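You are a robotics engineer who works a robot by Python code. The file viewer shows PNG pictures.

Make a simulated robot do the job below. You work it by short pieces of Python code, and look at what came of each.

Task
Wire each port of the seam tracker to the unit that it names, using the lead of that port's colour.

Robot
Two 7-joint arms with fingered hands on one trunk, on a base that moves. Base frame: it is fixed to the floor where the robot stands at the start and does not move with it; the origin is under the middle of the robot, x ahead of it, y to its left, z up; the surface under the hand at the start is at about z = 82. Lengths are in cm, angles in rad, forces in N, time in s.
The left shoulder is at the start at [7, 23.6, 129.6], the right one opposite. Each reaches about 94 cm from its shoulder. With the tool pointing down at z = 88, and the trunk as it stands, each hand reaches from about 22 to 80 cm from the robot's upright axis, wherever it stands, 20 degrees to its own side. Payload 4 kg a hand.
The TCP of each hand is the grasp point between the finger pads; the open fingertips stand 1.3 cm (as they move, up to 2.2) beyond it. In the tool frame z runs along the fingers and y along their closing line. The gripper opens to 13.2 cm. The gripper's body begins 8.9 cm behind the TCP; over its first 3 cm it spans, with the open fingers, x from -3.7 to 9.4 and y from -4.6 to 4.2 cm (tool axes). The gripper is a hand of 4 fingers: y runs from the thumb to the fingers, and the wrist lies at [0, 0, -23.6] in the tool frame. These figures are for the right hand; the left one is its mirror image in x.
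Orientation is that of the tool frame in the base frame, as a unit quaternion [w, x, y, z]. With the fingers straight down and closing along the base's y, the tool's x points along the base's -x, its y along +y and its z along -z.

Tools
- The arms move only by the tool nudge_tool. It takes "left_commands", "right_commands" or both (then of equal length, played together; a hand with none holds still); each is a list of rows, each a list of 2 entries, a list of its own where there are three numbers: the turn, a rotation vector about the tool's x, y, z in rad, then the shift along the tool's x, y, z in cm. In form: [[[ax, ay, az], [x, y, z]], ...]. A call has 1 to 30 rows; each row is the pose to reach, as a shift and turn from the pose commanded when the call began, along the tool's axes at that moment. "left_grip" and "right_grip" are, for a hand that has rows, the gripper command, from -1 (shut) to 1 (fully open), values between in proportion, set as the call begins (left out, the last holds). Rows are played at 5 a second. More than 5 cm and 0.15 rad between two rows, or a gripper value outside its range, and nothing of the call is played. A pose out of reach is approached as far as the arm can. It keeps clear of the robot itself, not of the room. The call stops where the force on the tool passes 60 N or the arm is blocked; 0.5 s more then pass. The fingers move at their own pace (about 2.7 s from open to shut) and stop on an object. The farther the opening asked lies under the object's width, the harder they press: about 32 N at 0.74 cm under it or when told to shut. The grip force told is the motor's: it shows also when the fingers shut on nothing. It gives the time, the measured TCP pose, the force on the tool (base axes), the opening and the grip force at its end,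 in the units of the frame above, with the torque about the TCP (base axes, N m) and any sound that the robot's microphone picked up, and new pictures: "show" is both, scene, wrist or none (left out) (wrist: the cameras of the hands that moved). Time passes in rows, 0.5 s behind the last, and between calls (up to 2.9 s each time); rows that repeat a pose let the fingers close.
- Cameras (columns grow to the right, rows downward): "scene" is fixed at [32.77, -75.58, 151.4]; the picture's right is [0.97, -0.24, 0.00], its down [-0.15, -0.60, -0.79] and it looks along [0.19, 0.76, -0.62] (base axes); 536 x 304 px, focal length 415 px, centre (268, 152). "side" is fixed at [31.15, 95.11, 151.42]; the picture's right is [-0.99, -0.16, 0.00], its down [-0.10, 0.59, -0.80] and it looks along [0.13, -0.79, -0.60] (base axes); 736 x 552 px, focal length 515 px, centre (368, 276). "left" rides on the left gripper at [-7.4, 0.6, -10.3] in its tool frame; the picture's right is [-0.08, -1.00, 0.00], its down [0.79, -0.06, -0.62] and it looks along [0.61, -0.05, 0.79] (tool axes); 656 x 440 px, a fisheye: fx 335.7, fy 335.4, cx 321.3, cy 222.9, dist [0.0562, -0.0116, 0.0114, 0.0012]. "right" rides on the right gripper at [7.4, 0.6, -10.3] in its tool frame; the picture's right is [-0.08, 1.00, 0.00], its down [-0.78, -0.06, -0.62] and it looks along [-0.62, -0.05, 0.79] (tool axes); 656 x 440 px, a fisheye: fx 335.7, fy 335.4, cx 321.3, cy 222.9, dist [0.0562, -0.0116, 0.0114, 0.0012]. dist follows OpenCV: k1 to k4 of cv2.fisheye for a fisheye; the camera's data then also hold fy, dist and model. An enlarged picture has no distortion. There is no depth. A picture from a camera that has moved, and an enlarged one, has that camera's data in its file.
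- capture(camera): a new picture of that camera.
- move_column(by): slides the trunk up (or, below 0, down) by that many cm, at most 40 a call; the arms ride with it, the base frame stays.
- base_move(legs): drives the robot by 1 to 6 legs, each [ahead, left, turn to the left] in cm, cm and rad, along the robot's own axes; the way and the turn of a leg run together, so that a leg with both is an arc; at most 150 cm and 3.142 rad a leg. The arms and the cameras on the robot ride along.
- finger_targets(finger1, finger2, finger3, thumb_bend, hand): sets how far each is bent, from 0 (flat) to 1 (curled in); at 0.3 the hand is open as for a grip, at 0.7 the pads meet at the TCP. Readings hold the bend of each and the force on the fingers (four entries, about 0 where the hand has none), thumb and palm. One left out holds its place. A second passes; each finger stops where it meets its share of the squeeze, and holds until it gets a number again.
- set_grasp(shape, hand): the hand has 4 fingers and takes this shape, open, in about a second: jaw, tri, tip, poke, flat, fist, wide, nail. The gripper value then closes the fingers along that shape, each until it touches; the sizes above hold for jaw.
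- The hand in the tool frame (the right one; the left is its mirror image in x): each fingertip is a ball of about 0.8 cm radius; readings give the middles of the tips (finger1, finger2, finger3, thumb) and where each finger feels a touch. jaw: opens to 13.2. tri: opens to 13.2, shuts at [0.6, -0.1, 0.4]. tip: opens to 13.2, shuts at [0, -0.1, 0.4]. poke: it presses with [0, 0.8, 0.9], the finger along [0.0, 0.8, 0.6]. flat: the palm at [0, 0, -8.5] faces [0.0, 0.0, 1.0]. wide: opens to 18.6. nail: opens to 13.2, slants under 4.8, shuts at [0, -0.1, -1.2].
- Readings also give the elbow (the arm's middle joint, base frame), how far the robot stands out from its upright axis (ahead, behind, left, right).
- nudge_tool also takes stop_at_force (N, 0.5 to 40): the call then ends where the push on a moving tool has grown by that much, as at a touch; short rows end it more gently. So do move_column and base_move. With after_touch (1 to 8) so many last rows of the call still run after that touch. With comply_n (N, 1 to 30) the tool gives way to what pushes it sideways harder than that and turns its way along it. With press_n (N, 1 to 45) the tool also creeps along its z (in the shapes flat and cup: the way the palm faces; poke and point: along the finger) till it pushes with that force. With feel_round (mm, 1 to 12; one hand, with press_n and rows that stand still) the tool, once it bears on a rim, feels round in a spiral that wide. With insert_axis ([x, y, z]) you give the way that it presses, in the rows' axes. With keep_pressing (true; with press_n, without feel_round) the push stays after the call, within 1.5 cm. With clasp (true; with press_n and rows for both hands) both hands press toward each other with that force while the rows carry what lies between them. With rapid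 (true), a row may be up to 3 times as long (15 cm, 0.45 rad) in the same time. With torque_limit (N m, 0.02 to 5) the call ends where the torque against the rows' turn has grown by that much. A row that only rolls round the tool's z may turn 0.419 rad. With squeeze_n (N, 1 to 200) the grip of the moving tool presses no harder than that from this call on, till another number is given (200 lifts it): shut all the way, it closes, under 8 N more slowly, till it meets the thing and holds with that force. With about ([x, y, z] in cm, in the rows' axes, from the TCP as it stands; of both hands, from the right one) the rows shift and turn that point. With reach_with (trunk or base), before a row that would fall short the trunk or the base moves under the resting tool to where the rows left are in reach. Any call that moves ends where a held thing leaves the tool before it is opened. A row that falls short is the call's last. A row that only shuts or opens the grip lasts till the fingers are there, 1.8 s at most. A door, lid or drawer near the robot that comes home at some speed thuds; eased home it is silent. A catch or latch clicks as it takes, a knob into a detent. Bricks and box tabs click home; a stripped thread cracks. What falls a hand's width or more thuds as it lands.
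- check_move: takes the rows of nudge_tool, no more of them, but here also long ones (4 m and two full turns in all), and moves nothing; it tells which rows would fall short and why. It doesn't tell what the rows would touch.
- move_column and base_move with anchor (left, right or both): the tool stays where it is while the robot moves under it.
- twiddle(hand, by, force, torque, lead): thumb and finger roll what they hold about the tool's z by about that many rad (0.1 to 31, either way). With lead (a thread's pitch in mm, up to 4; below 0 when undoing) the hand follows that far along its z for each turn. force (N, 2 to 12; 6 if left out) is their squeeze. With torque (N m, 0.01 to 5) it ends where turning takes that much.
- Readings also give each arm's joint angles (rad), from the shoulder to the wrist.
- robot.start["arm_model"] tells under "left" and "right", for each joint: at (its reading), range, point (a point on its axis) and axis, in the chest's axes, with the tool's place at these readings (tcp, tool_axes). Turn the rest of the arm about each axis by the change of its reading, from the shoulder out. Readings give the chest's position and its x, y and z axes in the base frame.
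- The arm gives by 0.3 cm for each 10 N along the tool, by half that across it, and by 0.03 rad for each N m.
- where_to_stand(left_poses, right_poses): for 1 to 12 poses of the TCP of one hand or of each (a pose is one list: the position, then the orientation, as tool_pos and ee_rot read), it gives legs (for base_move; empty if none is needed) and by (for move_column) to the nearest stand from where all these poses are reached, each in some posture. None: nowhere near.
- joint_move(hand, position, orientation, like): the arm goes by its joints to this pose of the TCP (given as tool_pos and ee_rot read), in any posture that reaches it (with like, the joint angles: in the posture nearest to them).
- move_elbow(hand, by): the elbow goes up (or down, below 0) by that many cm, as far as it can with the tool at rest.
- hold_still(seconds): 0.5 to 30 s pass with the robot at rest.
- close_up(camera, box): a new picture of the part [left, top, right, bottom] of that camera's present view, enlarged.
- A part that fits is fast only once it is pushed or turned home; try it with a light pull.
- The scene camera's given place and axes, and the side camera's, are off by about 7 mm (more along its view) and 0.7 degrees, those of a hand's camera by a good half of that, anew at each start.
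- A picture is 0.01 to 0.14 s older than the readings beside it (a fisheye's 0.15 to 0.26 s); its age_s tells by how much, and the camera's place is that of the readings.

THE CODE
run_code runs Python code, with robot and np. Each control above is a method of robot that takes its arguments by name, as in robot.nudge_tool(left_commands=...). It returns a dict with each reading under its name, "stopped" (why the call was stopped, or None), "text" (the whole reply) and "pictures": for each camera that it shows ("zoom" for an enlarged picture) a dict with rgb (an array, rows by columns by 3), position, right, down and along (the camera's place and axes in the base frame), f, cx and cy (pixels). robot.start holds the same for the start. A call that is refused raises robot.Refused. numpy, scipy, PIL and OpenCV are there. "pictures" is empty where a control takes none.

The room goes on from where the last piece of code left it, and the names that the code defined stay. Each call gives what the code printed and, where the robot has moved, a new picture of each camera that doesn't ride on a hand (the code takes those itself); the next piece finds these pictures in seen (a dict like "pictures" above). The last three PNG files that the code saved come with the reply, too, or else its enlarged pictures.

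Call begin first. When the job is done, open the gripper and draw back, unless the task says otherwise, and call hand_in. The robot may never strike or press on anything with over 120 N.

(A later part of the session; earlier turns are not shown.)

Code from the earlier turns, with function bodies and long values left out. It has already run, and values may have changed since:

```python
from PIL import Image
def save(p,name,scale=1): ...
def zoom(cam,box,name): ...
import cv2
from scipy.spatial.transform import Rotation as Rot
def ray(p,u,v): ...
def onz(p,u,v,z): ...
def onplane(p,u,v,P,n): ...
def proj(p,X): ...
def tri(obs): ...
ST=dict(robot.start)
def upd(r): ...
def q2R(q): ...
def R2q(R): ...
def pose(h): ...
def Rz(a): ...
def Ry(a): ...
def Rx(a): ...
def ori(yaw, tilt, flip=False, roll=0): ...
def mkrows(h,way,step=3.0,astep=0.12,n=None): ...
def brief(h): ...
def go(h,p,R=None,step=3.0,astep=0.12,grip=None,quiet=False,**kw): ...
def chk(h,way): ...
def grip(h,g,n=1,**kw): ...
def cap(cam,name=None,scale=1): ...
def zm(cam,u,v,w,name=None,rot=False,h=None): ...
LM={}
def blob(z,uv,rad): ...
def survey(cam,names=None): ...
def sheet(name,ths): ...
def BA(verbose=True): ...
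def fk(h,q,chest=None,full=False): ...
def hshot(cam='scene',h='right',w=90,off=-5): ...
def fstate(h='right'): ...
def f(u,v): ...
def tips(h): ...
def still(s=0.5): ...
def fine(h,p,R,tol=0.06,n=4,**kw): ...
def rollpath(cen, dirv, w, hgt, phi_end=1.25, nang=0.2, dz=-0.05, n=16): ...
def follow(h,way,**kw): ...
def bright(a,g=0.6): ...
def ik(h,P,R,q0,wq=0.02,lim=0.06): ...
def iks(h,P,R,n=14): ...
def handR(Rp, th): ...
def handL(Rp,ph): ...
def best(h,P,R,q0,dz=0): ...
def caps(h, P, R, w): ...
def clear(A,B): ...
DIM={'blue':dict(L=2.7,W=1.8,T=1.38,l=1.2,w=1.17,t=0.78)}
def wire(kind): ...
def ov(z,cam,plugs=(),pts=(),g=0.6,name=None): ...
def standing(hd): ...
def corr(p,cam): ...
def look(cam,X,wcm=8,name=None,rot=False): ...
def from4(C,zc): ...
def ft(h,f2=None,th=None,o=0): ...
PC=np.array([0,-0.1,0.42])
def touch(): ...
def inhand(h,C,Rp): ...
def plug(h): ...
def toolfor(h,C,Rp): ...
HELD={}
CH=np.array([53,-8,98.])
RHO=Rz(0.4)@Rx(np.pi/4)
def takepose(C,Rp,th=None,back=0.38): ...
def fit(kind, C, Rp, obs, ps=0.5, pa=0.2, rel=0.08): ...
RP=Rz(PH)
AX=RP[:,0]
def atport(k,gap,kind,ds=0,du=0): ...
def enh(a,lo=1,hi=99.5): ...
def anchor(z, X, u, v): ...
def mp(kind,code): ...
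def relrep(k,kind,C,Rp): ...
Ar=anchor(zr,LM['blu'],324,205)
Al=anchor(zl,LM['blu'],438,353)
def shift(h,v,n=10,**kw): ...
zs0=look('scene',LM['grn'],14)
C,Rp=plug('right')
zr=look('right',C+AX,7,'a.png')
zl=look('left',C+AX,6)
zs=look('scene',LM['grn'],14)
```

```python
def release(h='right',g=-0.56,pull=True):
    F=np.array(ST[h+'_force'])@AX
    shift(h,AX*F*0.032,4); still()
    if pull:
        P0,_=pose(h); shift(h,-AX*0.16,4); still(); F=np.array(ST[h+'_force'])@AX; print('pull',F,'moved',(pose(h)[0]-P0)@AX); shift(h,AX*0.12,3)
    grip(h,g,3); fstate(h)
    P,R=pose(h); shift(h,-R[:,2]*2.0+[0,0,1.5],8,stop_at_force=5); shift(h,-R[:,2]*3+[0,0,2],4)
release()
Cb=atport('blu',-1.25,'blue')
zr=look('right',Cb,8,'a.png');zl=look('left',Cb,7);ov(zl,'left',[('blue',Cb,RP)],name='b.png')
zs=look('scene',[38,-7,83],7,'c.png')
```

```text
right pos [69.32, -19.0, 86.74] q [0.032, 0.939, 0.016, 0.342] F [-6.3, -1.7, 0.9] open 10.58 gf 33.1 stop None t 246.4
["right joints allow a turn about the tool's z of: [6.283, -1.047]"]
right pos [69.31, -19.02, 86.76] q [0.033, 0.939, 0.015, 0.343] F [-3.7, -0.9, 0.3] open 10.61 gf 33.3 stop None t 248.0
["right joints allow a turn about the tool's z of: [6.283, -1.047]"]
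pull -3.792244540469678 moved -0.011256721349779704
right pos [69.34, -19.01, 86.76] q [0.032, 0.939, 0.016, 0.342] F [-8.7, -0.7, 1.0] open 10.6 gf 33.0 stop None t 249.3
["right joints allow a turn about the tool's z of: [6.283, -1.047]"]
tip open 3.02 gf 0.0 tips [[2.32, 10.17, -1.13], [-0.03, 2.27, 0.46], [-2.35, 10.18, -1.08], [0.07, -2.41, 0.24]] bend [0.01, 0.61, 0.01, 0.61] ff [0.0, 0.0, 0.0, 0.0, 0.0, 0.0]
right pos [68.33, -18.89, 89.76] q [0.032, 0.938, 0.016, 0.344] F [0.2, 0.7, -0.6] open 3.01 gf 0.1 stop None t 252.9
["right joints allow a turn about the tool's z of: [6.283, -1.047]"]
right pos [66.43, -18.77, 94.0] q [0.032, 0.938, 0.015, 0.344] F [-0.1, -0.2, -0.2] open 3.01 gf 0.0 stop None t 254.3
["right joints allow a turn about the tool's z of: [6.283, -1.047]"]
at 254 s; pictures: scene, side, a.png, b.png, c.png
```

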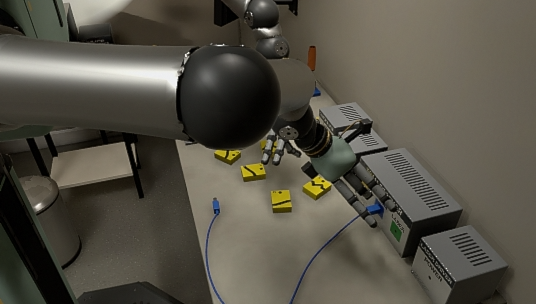

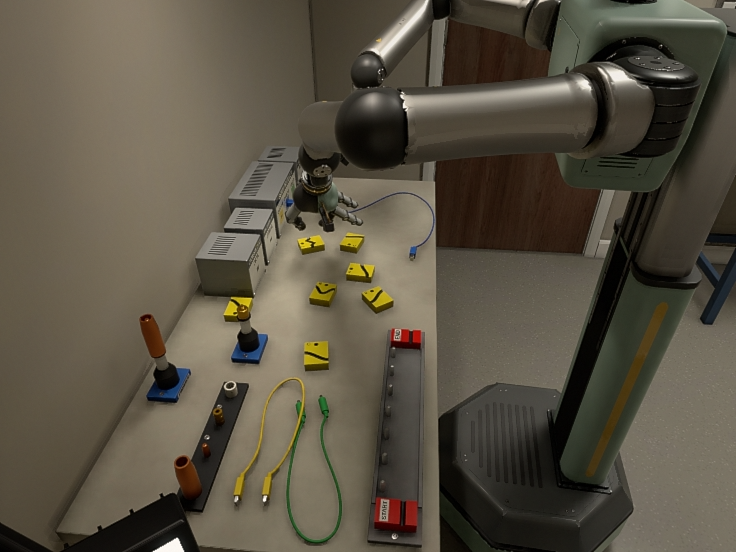

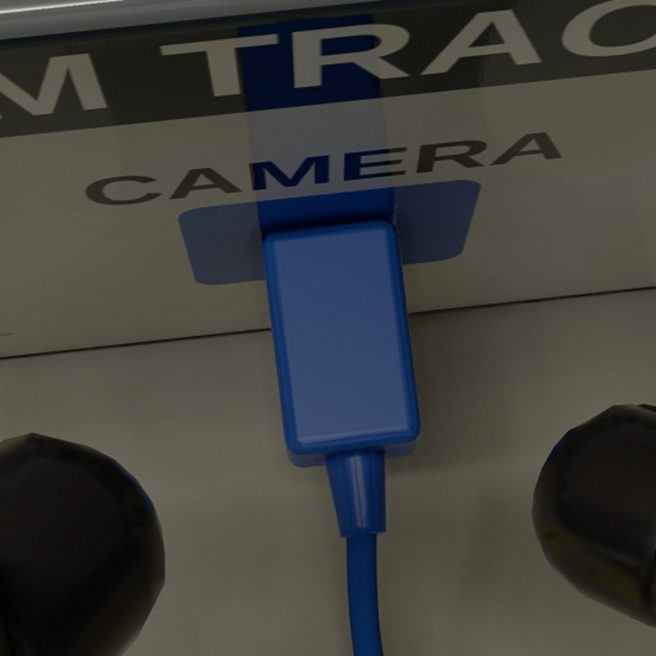

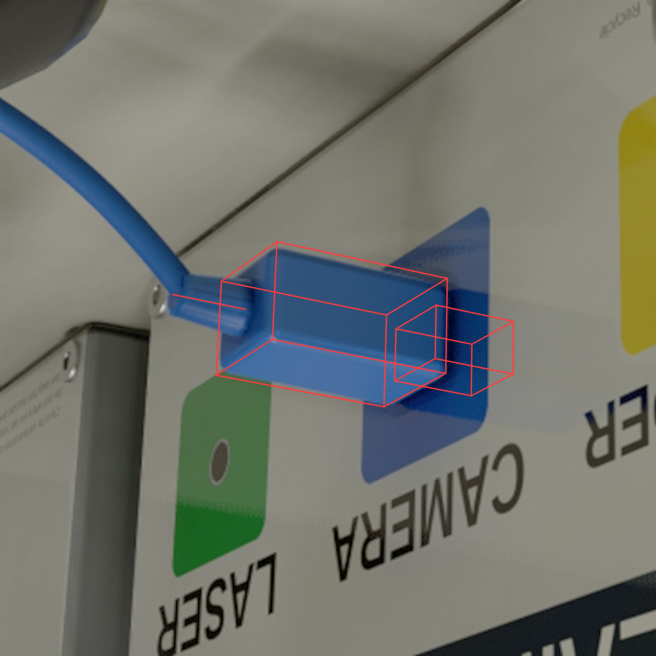

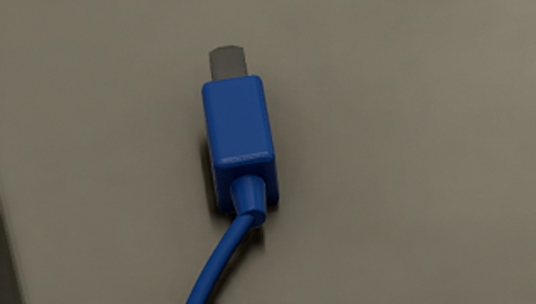

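```python
from scipy.optimize import minimize
def cmask(rgb,kind):
    a=cv2.GaussianBlur(rgb,(0,0),1.2).astype(np.float32)+2; r,g,b=a[...,0],a[...,1],a[...,2]
    if kind=='blue': return (b>1.45*r)&(b>1.15*g)&(b>14)
    if kind=='green': return (g>1.45*r)&(g>1.2*b)&(g>12)
    return (r>1.9*b)&(g>1.7*b)&(r>25)
def sil(z,kind,C,Rp):
    d=DIM[kind]; H,W=z['rgb'].shape[:2]; M=np.zeros((H,W),np.uint8)
    def ring(x,w,t,rd=False,c=0.06):
        if rd: return [(x,w/2*np.cos(a),w/2*np.sin(a)) for a in np.arange(12)*np.pi/6]
        return [(x,sy*(w/2-i*c),sz*(t/2-(1-i)*c)) for sy in(-1,1) for sz in(-1,1) for i in(0,1)]
    def fill(pts,val):
        X=C+np.array(pts)@Rp.T-z['position']; uv=np.c_[X@z['right'],X@z['down']]/(X@z['along'])[:,None]*z['f']+[z['cx'],z['cy']]
        cv2.fillConvexPoly(M,cv2.convexHull(np.round(uv*16).astype(np.int32)),val,cv2.LINE_AA,4)
    rd=d.get('round',False); L=d['L']/2
    tipp=ring(L,d['w'],d['t'],rd)+ring(L+d['l']-0.1,d['w'],d['t'],rd)
    fill(ring(-L,d['W']-.12,d['T']-.12,rd)+ring(-L+.06,d['W'],d['T'],rd)+ring(L-.06,d['W'],d['T'],rd)+ring(L,d['W']-.12,d['T']-.12,rd),255)
    fill(ring(-L,0.75,0,True)+ring(-L-d.get('boot',1.1),0.55,0,True),255)
    if (z['position']-C)@Rp[:,0]>L: fill(tipp,0)
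    return M
def autofit(z,kind,C,Rp,free=(0,1,5),search=0):
    m=cmask(z['rgb'],kind); wgt=np.where(m,-1.,1.); wgt=cv2.GaussianBlur(wgt,(0,0),2)
    def P(x):
        v=np.zeros(6); v[list(free)]=x; return C+v[:3],Rot.from_rotvec(v[3:]*0.5).as_matrix()@Rp
    f=lambda x: float((sil(z,kind,*P(x))*wgt).sum()/255)
    x=np.zeros(len(free))
    if search:
        g=np.arange(-search,search+.01,0.4); x=min([np.r_[a,b,np.zeros(len(free)-2)] for a in g for b in g],key=f)
    for sc in (0.3,0.1): x=minimize(f,x,method='Nelder-Mead',options=dict(initial_simplex=np.vstack([x,x+sc*np.eye(len(x))]),xatol=0.003,fatol=2,maxfev=300)).x
    C2,R2=P(x); print('autofit',C2,'heading',round(np.arctan2(R2[1,0],R2[0,0]),3),'score',round(-f(x)/(sil(z,kind,C2,R2).sum()/255),2)); return C2,R2
shift_=shift
def shift(h,v,n=10,**kw):
    _,R=pose(h); d=R.T@np.array(v,float)
    r=upd(robot.nudge_tool(**{h+'_commands':[[[0,0,0],(d*(i+1)/n).tolist()] for i in range(n)]},**kw)); brief(h)
    ex=[l for l in r['text'].split('\n') if not l.startswith(('left_','right_','clock','trunk','robot x','stands','chest','right joints','left joints','stopped'))]
    if ex: print(ex)
    return r
go('right',[56,-30,104],handR(Rz(0.2),0.6),step=2)
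Cp=np.array([37.7,-6.3,82.92]);Rp=standing(1.6);RL=handL(Rp,-0.25)
print(chk('left',[(Cp+[0,0.5,4.5],RL)]))
P,_=pose('left');go('left',P+[-3,0,5],None)
go('left',Cp+[0,0.5,11],RL,step=2);go('left',Cp+[0,0.5,4.0],RL,step=1.5);still()
zl=look('left',Cp,7);Cp,Rp=autofit(zl,'blue',Cp,Rp,search=1.2);ov(zl,'left',[('blue',Cp,Rp)],name='a.png');print(ST['left_joint angles'])
```

```text
right pos [55.96, -30.01, 104.13] q [-0.032, 0.95, 0.097, 0.295] F [-0.5, -0.2, -0.2] open 3.01 gf 0.2 stop None t 256.9
every row is in reach
left fingertips at the last pose, as now bent (base frame): [[27.6, -3.4, 88.0], [35.6, -5.9, 87.0], [27.5, -7.9, 89.2], [40.2, -5.7, 87.1]]
left pos [56.98, -1.18, 96.94] q [0.125, 0.827, -0.505, 0.211] F [0.3, 0.2, 0.6] open 2.87 gf 0.2 stop None t 258.4
left pos [37.63, -5.83, 93.8] q [0.086, 0.714, -0.689, 0.093] F [-0.4, 0.2, -0.7] open 2.87 gf 0.0 stop None t 261.7
left pos [37.77, -5.74, 86.79] q [0.087, 0.71, -0.693, 0.088] F [-0.5, -0.7, -0.8] open 2.87 gf 0.1 stop None t 263.0
autofit [37.374 -6.427 82.92 ] heading 1.544 score 0.91
[1.583, 0.206, -1.981, 1.979, -0.941, -0.194, 0.155]
at 264 s; pictures: scene, side, a.png
```

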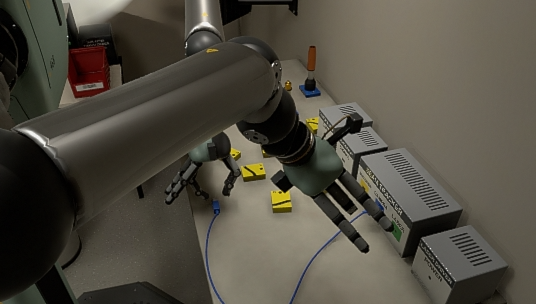

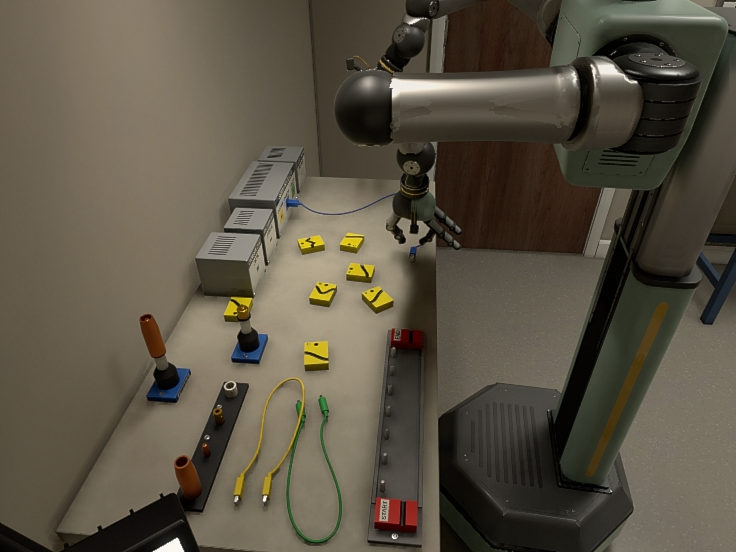

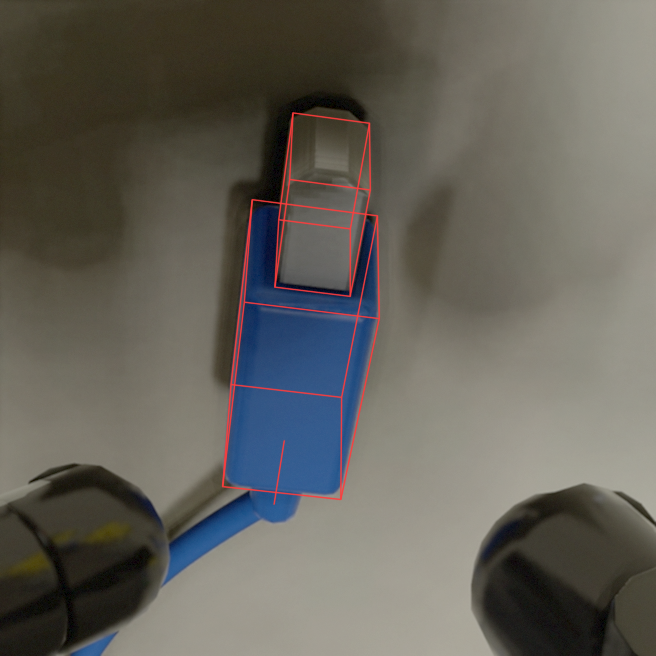

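```python
def pickL(kind,Cp,Rp,ph=-0.22,fwd=0.45,zc=83.17,sq=20):
    RL=handL(Rp,ph); T=Cp+Rp[:,0]*fwd; T[2]=zc; T=T-RL@PC
    go('left',T+[0,0,1.8],RL,step=1,quiet=True); go('left',T+[0,0,0.1],RL,step=0.3,stop_at_force=6,quiet=True); fine('left',T,RL,tol=0.1,n=2)
    grip('left',-1,2,squeeze_n=sq); fstate('left')
    tt=tips('left'); mid=(tt[1]+tt[3])/2; Cq=Cp+Rp[:,2]*((mid-Cp)@Rp[:,2]); HELD['left']=inhand('left',Cq,Rp)
    shift('left',[0,0,3],4); ft('left'); still(); fstate('left'); touch()
    C,R=plug('left'); z=look('left',C,7); ov(z,'left',[(kind,C,R)],name='a.png'); return z
zl=pickL('blue',Cp,Rp)
assert ST['left_finger forces'][1]>10
P,_=pose('left');go('left',P+[3,-1,7],None,step=1.5)
def present(kind,CH,RHO,og=-0.52):
    T,R=toolfor('left',CH,RHO);print(chk('left',[(T,R)]).split('\n')[0])
    go('left',T,R,step=1.5,astep=0.08);still()
    C,Rp=plug('left');T,R=takepose(C,Rp); print(chk('right',[(T-R[:,2]*7,R),(T,R)]).split('\n')[0])
    grip('right',og,2,squeeze_n=200)
    go('right',T-R[:,2]*12,R,step=2,quiet=True);go('right',T-R[:,2]*4.5,R,step=1.5);still();print(ST['right_joint angles'])
    C,Rp=plug('left')
    zr=look('right',C,7);ov(zr,'right',[(kind,C,Rp)],name='b.png')
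    zl=look('left',C,7);ov(zl,'left',[(kind,C,Rp)],name='c.png')
    return zr,zl
zr,zl=present('blue',CH,RHO)
```

```text
left pos [37.35, -5.75, 83.71] q [-0.08, -0.693, 0.713, -0.078] F [-0.2, 0.3, -0.2] open 2.87 gf 0.0 stop None t 267.7
tip open 0.96 gf 20.1 tips [[-2.33, 9.0, -0.16], [-0.03, 1.34, 0.56], [2.28, 8.63, 0.02], [0.02, -1.29, 0.3]] bend [0.14, 0.67, 0.18, 0.67] ff [0.0, 17.9, 0.0, 0.1, 17.9, 0.1]
left pos [37.29, -5.56, 86.56] q [-0.081, -0.693, 0.713, -0.077] F [0.2, 0.6, -0.5] open 0.96 gf 19.9 stop None t 271.3
fingers open 9.86 gf 18.3 tips [[-2.3, 9.77, -0.87], [-0.03, 1.34, 0.56], [2.28, 10.43, -1.27], [0.02, -1.29, 0.3]] bend [0.05, 0.67, 0.0, 0.67] ff [0.0, 17.9, 0.0, 0.0, 17.9, 0.1]
['left_touch: [-, [-0.06, 0.78, 0.51], -, [0.01, -0.6, 0.31]]']
left pos [40.52, -6.48, 93.73] q [-0.08, -0.693, 0.713, -0.078] F [0.0, 0.0, -0.4] open 9.91 gf 17.8 stop None t 274.3
every row is in reach
left pos [53.1, -7.17, 98.53] q [-0.026, -0.144, 0.908, -0.392] F [0.5, 1.2, -0.6] open 9.95 gf 18.1 stop None t 278.5
every row is in reach
right pos [50.53, -11.89, 100.52] q [-0.416, 0.877, 0.048, 0.235] F [0.8, -0.9, -0.4] open 3.19 gf 0.1 stop None t 283.7
[1.648, 1.222, -2.094, 2.178, -0.209, 0.04, -2.447]
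at 285 s; pictures: scene, side, a.png, b.png, c.png
```

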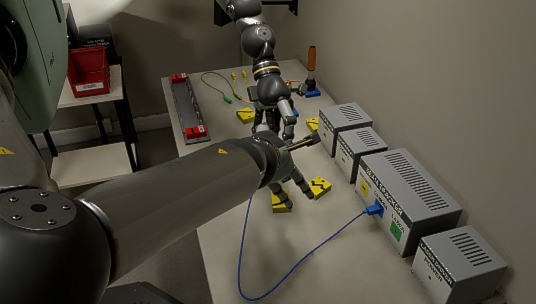

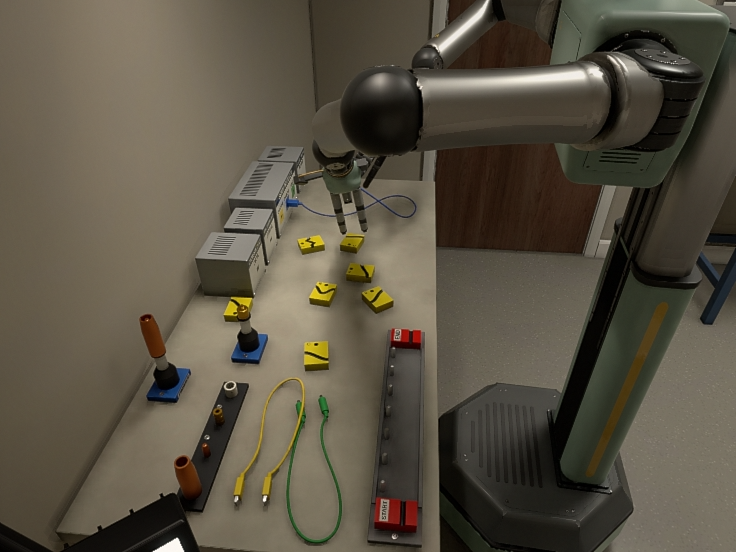

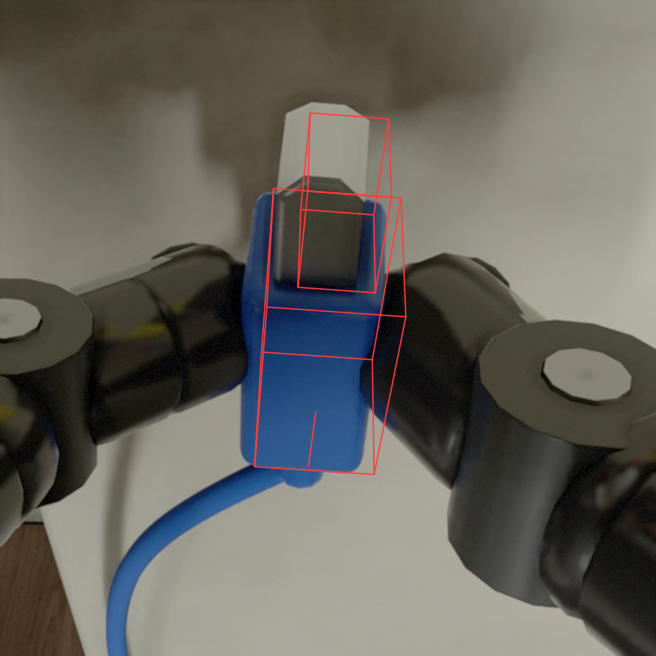

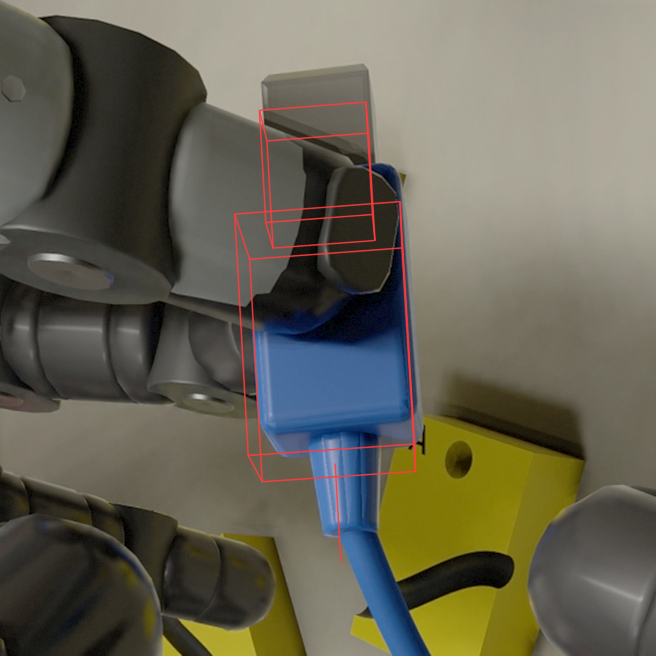

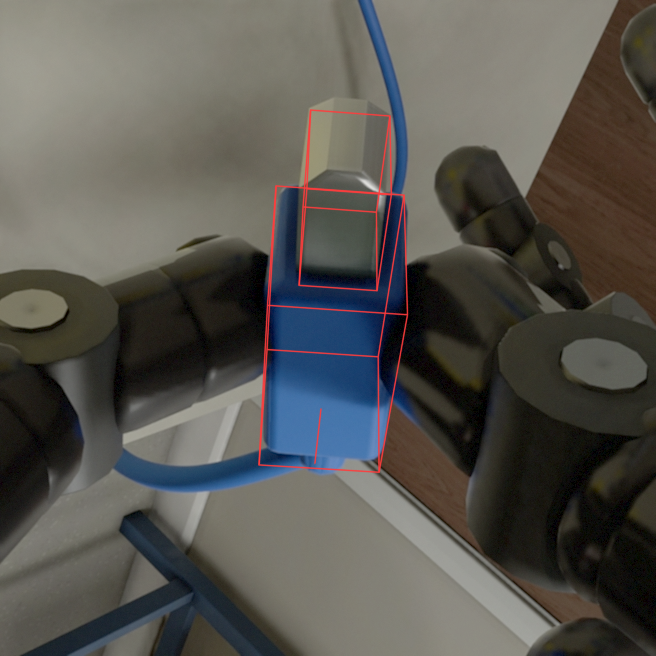

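```python
_cap0=cap
def cap(cam,name=None,scale=1):
    p=dict(_cap0(cam,name,scale))
    if cam in('left','right'):
        P,R=pose(cam); p['position']=P+R@np.array([7.4 if cam=='right' else -7.4,0.6,-10.3])
    return p
def retool(z):
    cam=z['cam']; c=corr(cap(cam),cam); z['position']=c['position']; return z
retool(zr);retool(zl)
C,Rp=plug('left')
C,Rp=fit('blue',C,Rp,[(zr,[(('r',1,1),259,432),(('r',-1,1),412,422),(('f',-1,1),398,162),(('c',1,1),261,80),(('c',-1,1),369,70),(('e',0,0),351,531),(('r',1,-1),279,457),(('r',-1,-1),426,444)]),
 (zl,[(('r',1,-1),263,457),(('r',1,1),381,462),(('t',1,0),343,170),(('t',-1,0),350,97),(('f',-1,-1),279,186),(('f',-1,1),406,193),(('b',1,-1),300,274),(('b',1,1),379,277)])],rel=0.06)
HELD['left']=inhand('left',C,Rp);print(HELD['left'])
def approach(kind,back=0.42,th=None):
    C,Rp=plug('left');T,R=takepose(C,Rp,th,back=back)
    print(clear(caps('left',*pose('left'),DIM[kind]['T']-0.45),caps('right',T,R,ST['right_opening'])))
    go('right',T-R[:,2]*2.0,R,step=0.5,stop_at_force=4,quiet=True);fine('right',T-R[:,2]*2.0,R,tol=0.15,n=1)
    go('right',T,R,step=0.25,stop_at_force=4,quiet=True);fine('right',T,R,tol=0.1,n=2,stop_at_force=4);still();touch()
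    C,Rp=plug('left');print([(Rp.T@(t-C)).round(2) for t in tips('right')[[1,3]]])
    zr=look('right',C,7);ov(zr,'right',[(kind,C,Rp)],tips('right')[[1,3]],name='a.png')
    zl=look('left',C,7);ov(zl,'left',[(kind,C,Rp)],tips('right')[[1,3]],name='b.png')
    return zr,zl
zr,zl=approach('blue')
```

```text
shift(a,s,u) [ 0.295 -0.142  0.063] turn [-0.032  0.017  0.012] off [-0.354  0.067  0.013] rms 0.063
(array([ 0.127, -0.04 ,  1.026]), array([[-0.972,  0.233, -0.01 ],
       [ 0.019,  0.034, -0.999],
       [-0.233, -0.972, -0.038]]))
[(0.17, 't1', 't1'), (0.21, 't1', 't0'), (0.33, 't0', 't0')]
right pos [51.73, -10.03, 99.34] q [-0.407, 0.881, 0.06, 0.235] F [-0.8, 0.8, 0.0] open 3.19 gf 0.1 stop None t 286.2
right pos [52.56, -8.53, 98.05] q [-0.403, 0.882, 0.062, 0.236] F [-0.3, 0.4, 0.6] open 3.19 gf 0.0 stop None t 289.2
['left_touch: [-, [0.01, 0.77, 0.5], -, [-0.04, -0.59, 0.26]]']
[array([-0.36, -2.5 , -0.09]), array([-0.49,  2.39,  0.08])]
at 290 s; pictures: scene, side, a.png, b.png
```

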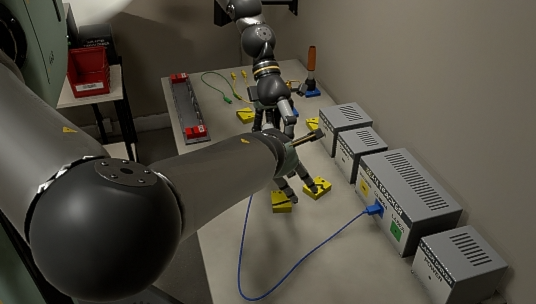

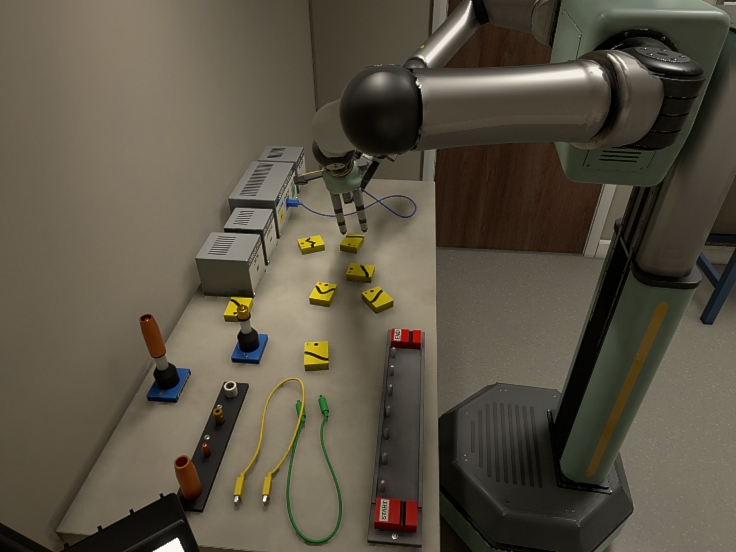

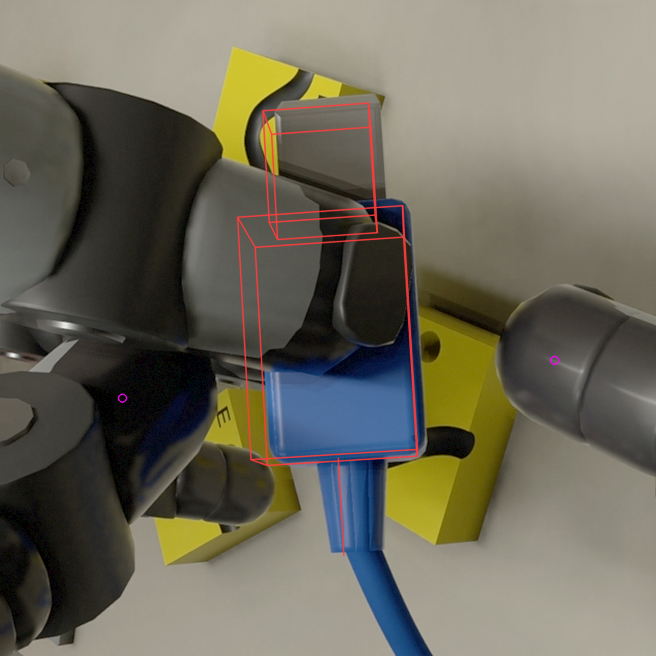

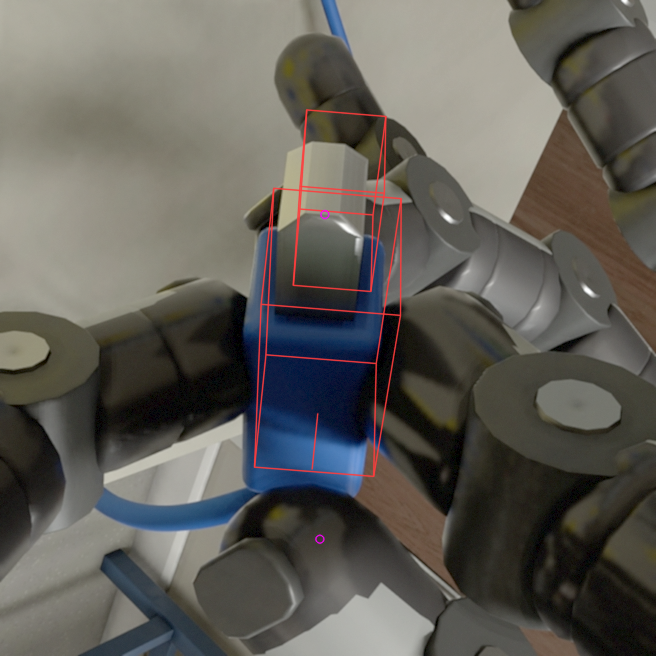

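```python
def takeover(kind,lo,hi,lg=-0.58):
    grip('right',-1,2,squeeze_n=14);fstate();print(ST['right_force'])
    assert lo<ST['right_opening']<hi
    C,Rp=plug('left');tt=tips('right');mid=(tt[1]+tt[3])/2; C=C+Rp[:,1]*((mid-C)@Rp[:,1]); HELD['right']=inhand('right',C,Rp)
    grip('left',lg,2)
    P,R=pose('left');go('left',P-R[:,2]*2.5+Rp[:,0]*0.6,None,step=0.4,stop_at_force=5,quiet=True)
    P,R=pose('left');go('left',P-R[:,2]*3+Rp[:,0]*1.5,None,step=1,quiet=True)
    grip('right',-1,3,squeeze_n=200);ft('right');still(1);fstate()
    C,Rp=plug('right')
    zr=look('right',C,7);ov(zr,'right',[(kind,C,Rp)],name='c.png')
    zl=look('left',C,7);return zr,zl
zr,zl=takeover('blue',1.1,1.9)
assert ST['right_finger forces'][1]>20
# left hand as a watcher, clear of the torch stands
RLv=ori(2.35,-0.5);TL=np.array([51,22,94.])
print(chk('left',[(TL+[0,0,8],RLv),(TL,RLv)]))
P,R=pose('left');go('left',P+[0,10,4],None,step=2)
go('left',TL+[0,0,8],RLv,step=2);go('left',TL,RLv,step=2)
T,R=toolfor('right',atport('camdata',1.5,'blue'),RP);print(chk('right',[(T+[-3,0,6],R),(T,R)]))
print(clear(caps('left',*pose('left'),3),caps('right',T+[-4,0,8],R,1.4)))
```

```text
tip open 1.29 gf 13.8 tips [[2.32, 8.99, -0.2], [-0.01, 1.28, 0.58], [-2.35, 8.99, -0.21], [-0.01, -1.67, 0.34]] bend [0.13, 0.67, 0.13, 0.65] ff [0.0, 12.3, 0.0, 0.0, 12.5, 0.0]
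[-0.2, 0.9, 0.2]
fingers open 9.46 gf 29.7 tips [[2.34, 9.28, -0.35], [-0.01, 1.28, 0.58], [-2.3, 10.14, -1.13], [-0.07, -1.43, 0.24]] bend [0.1, 0.67, 0.01, 0.66] ff [0.0, 30.0, 0.0, 0.1, 29.8, 0.0]
every row is in reach
left fingertips at the last pose, as now bent (base frame): [[42.0, 16.6, 94.1], [49.8, 20.3, 93.7], [44.8, 13.8, 96.3], [52.9, 23.5, 93.9]]
left pos [54.75, 7.51, 106.25] q [-0.027, -0.14, 0.909, -0.392] F [-0.4, 0.1, 0.4] open 2.89 gf 0.1 stop None t 300.5
left pos [50.99, 21.88, 102.03] q [0.093, 0.895, -0.371, 0.227] F [0.3, -0.2, 0.0] open 2.89 gf 0.1 stop None t 304.4
left pos [51.19, 22.16, 93.96] q [0.094, 0.892, -0.376, 0.231] F [0.4, 0.4, 0.2] open 2.89 gf 0.0 stop None t 306.7
every row is in reach
right fingertips at the last pose, as now bent (base frame): [[66.7, 0.3, 88.7], [65.0, 8.3, 86.5], [62.7, -0.9, 86.3], [64.6, 10.9, 86.7]]
[(5.53, 'o', 'palm'), (6.23, 'o', 'wrist'), (7.79, 'o', 't2')]
at 307 s; pictures: scene, side, c.png
```

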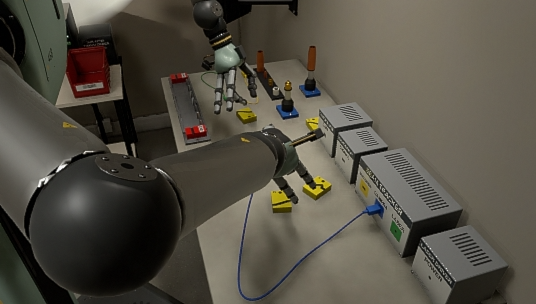

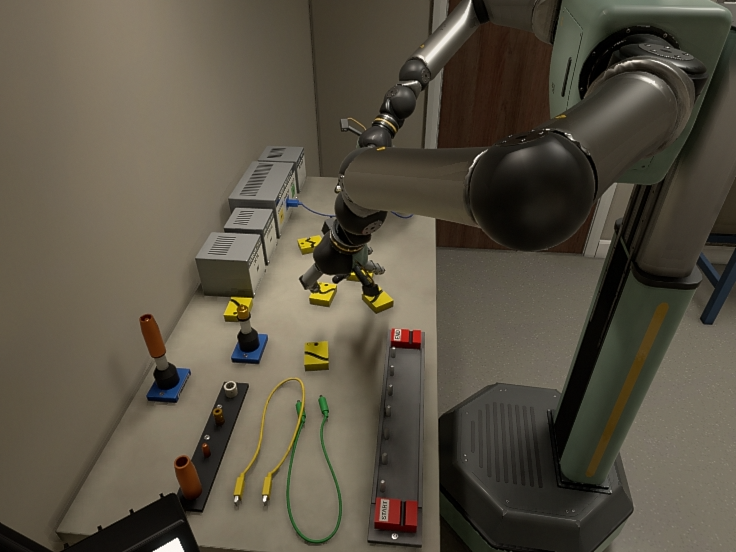

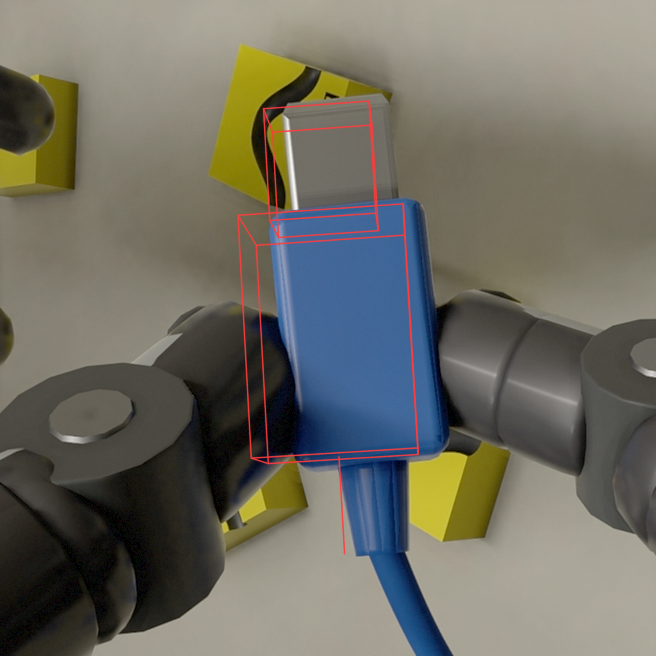

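```python
C,Rp=plug('right');HELD['right']=inhand('right',C-Rp[:,1]*0.27,Rp@Rz(0.025))
def toport(k,kind,gap=1.2,via=(-4,0,8)):
    T,R=toolfor('right',atport(k,gap,kind),RP)
    go('right',T+via,R,step=1.5,astep=0.08);go('right',T+[-1,0,0.5],R,step=1.0,stop_at_force=8);go('right',T,R,step=0.5,stop_at_force=6);print(ST['right_joint angles'],ST['right_elbow']);still()
def views(k,kind,w=7.5):
    C,Rp=plug('right');X=(C+LM[k])/2-AX*0.4
    zr=look('right',X,w);ov(zr,'right',[],[],name='a.png')
    zl=look('left',X,w-0.5);Image.fromarray(enh(zl['rgb'])).save('b.png'); return zr,zl
toport('camdata','blue');zr,zl=views('camdata','blue')
```

```text
right pos [60.7, 9.8, 94.86] q [-0.004, 0.94, 0.016, 0.341] F [0.1, -0.1, -0.3] open 9.52 gf 29.7 stop None t 310.7
right pos [64.15, 10.05, 87.5] q [-0.005, 0.939, 0.022, 0.343] F [-0.3, -1.2, 0.1] open 9.52 gf 30.3 stop None t 314.4
right pos [65.08, 9.71, 86.65] q [-0.005, 0.939, 0.022, 0.344] F [-0.9, -0.4, -0.3] open 9.52 gf 30.0 stop None t 315.5
[1.487, -0.152, -2.096, 1.227, -0.913, -0.606, -1.803] [40.72, -15.69, 126.02]
at 316 s; pictures: scene, side, a.png, b.png
```

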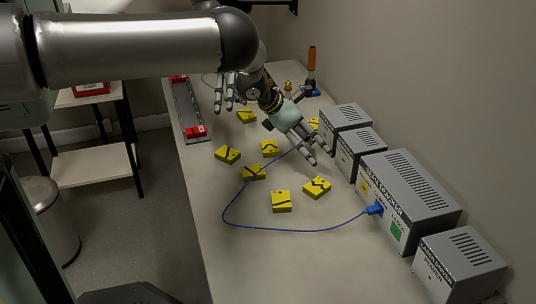

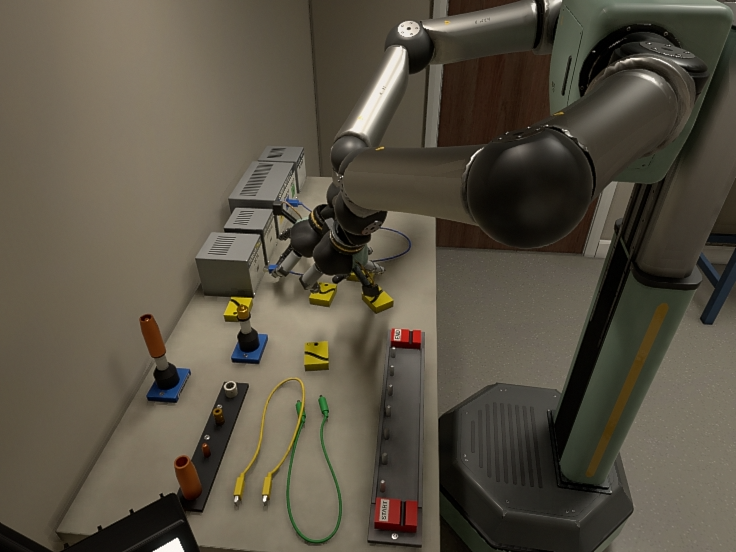

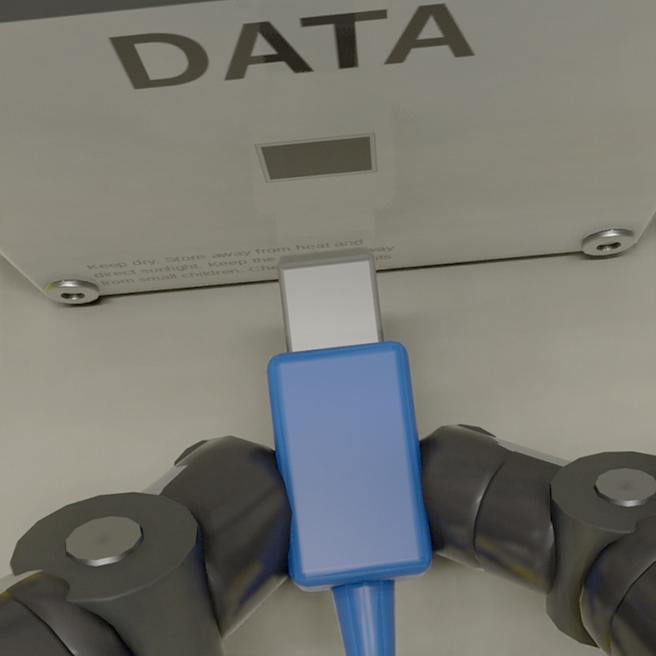

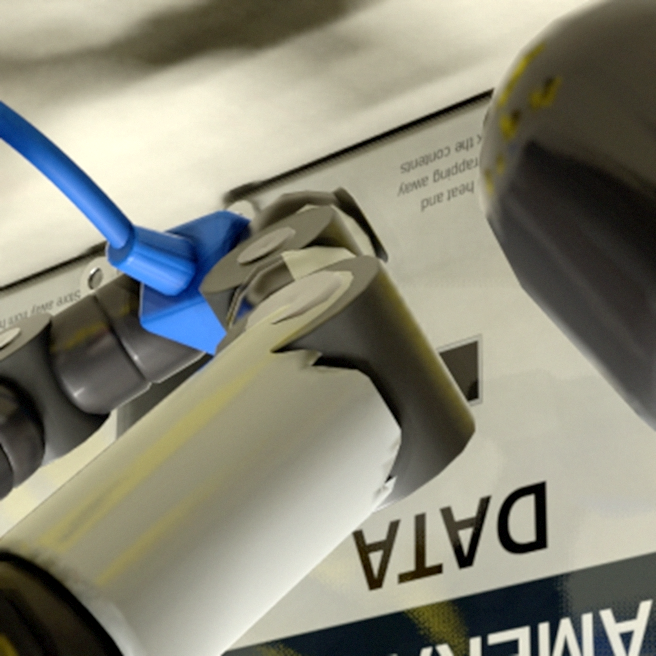

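```python
C,Rp=plug('right');X=(C+LM['camdata'])/2
zd=look('side',X,6.5);Image.fromarray(enh(zd['rgb'])).save('a.png')
zs=look('scene',X,7);Image.fromarray(enh(zs['rgb'])).save('b.png')
print(proj(zd,LM['camdata']),proj(zs,LM['camdata']),proj(zr,LM['camdata']))
```

```text
[237.198 264.485] [336.097 139.073] [311.479 172.293]
at 316 s; pictures: a.png, b.png
```

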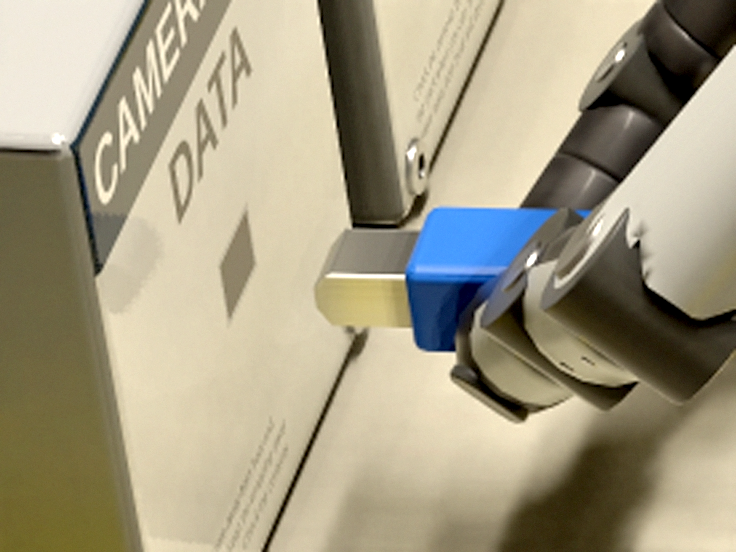

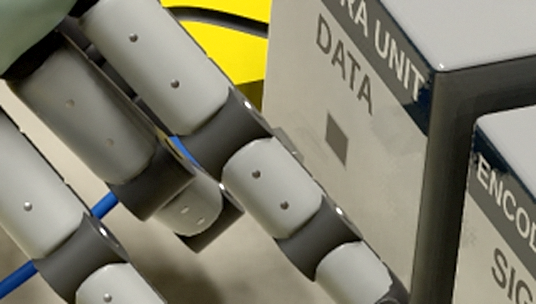

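```python
k='camdata'
Ar=anchor(zr,LM[k],317,157);Ad=anchor(zd,LM[k],237,264);Al=anchor(zl,LM[k]+RP[:,1]*0.68,481,368)
C,Rp=fit('blue',C,Rp,[(Ar,[(('c',1,1),278,267),(('c',-1,1),374,259),(('f',1,1),265,355),(('f',-1,1),407,340),(('r',1,1),291,584),(('r',-1,1),434,570)]),
 (Ad,[(('c',1,1),327,273),(('c',1,-1),334,325),(('c',-1,1),347,228),(('t',1,0),315,296),(('f',1,1),406,274),(('f',1,-1),415,352),(('f',-1,1),431,206)]),(Al,[(('e',0,0),120,243),(('e',0,0),120,243),(('r',-1,1),139,320),(('r',1,-1),226,209)])],rel=0.02)
relrep(k,'blue',C,Rp);HELD['right']=inhand('right',C,Rp)
def close_in(k,kind,gap=0.35):
    T,R=toolfor('right',atport(k,gap,kind),RP)
    go('right',T-AX*0.3,R,step=0.3,stop_at_force=5,quiet=True);fine('right',T,R,tol=0.08,n=3,step=0.3,stop_at_force=5);still()
    C,Rp=plug('right');relrep(k,kind,C,Rp);return C,Rp
C,Rp=close_in(k,'blue');X=C+AX*1.5
zr=look('right',X,7);ov(zr,'right',[],[],name='a.png')
zd=look('side',X,6.5);ov(zd,'side',[('blue',C,Rp)],[LM[k]],name='b.png');
```

```text
anchor shift [-0.158  0.076 -0.068]
anchor shift [-0.003  0.003 -0.006]
anchor shift [-0.059 -0.073 -0.015]
shift(a,s,u) [-0.15   0.053  0.111] turn [0.122 0.002 0.045] off [ 0.014  0.007 -0.003  0.001 -0.003  0.004] rms 0.051
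nose rel port (ahead,left,up) [-1.289  0.051 -0.075] roll,pitch(down+),yaw [0.122 0.002 0.049]
right pos [65.96, 9.95, 86.67] q [0.058, 0.936, 0.02, 0.345] F [-0.5, -0.6, 0.2] open 9.51 gf 30.3 stop None t 318.8
nose rel port (ahead,left,up) [-0.357  0.042 -0.067] roll,pitch(down+),yaw [0.004 0.003 0.002]
at 319 s; pictures: scene, side, a.png, b.png
```

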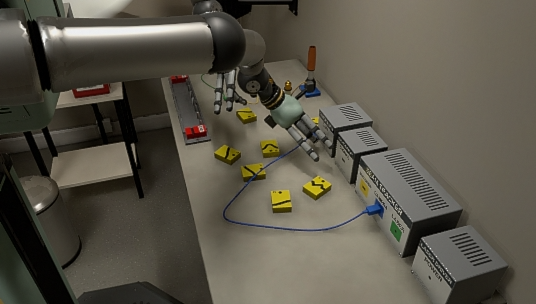

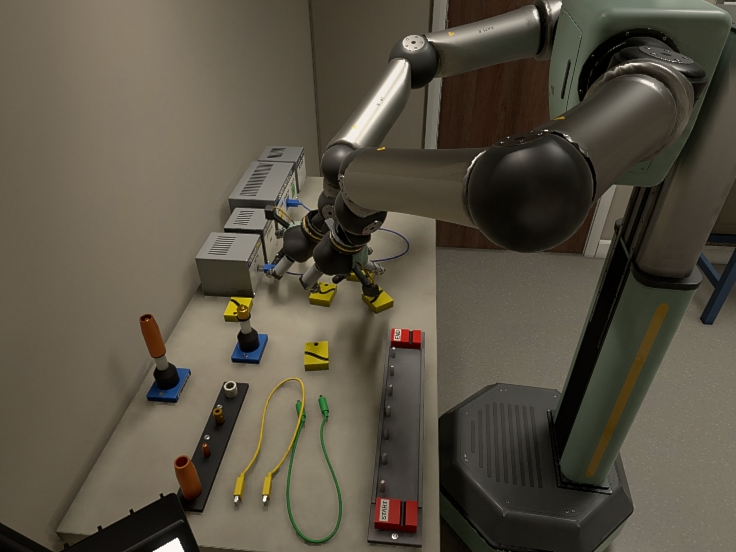

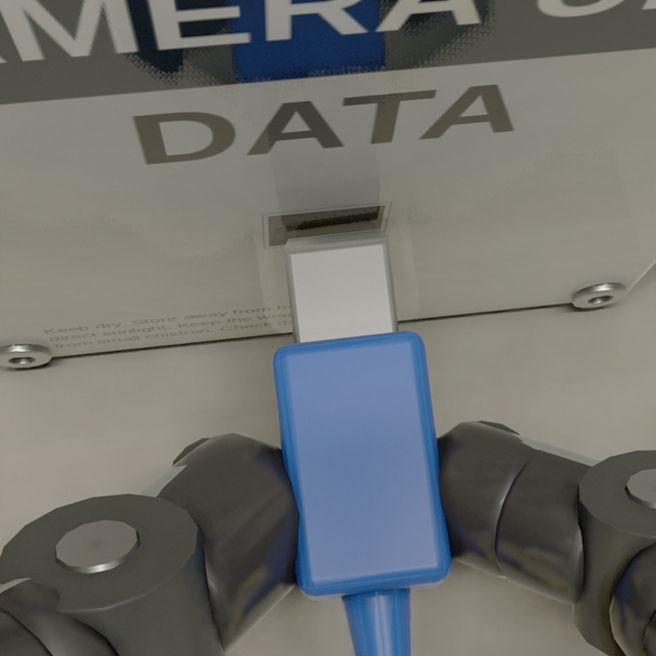

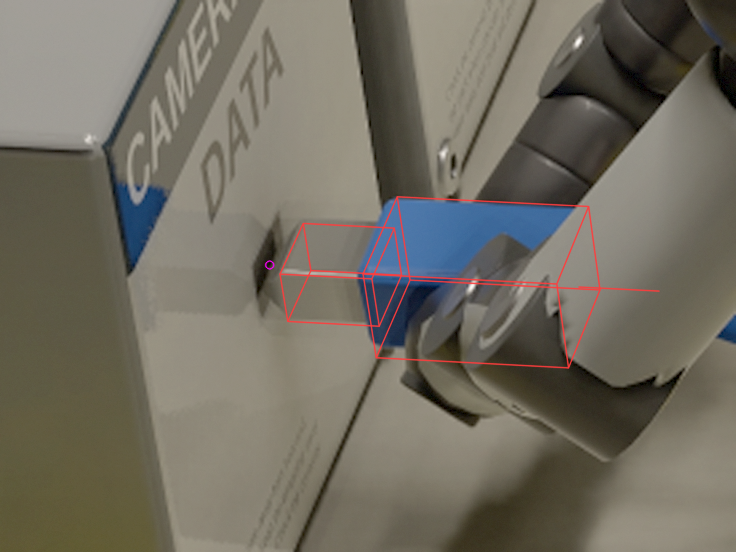

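```python
shift('right',RP[:,1]*0.09,2)
shift('right',AX*1.5,18,stop_at_force=6)
C,Rp=plug('right');relrep(k,'blue',C,Rp);fstate()
zr=look('right',C+AX,7,'a.png');zd=look('side',C+AX*1.5,6.5);ov(zd,'side',[],[LM[k]],name='b.png');
```

```text
right pos [65.99, 9.82, 86.59] q [0.058, 0.936, 0.02, 0.345] F [-0.4, -1.1, -0.6] open 9.51 gf 30.4 stop None t 320.0
right pos [66.38, 10.03, 86.73] q [0.058, 0.936, 0.02, 0.345] F [-1.3, -0.4, 0.6] open 9.45 gf 31.1 stop stopped in row 10 (right hand): the force on the tool changed by as much as was asked; the commanded pose now lies on the row's line, as far along as the tool got t 322.5
nose rel port (ahead,left,up) [ 0.058  0.106 -0.017] roll,pitch(down+),yaw [0.004 0.003 0.002]
fingers open 9.45 gf 31.1 tips [[2.34, 9.28, -0.35], [-0.01, 1.28, 0.58], [-2.27, 10.33, -1.27], [-0.07, -1.43, 0.24]] bend [0.1, 0.67, 0.0, 0.66] ff [0.1, 31.8, 0.0, 0.0, 31.2, 0.1]
at 322 s; pictures: scene, side, a.png, b.png
```

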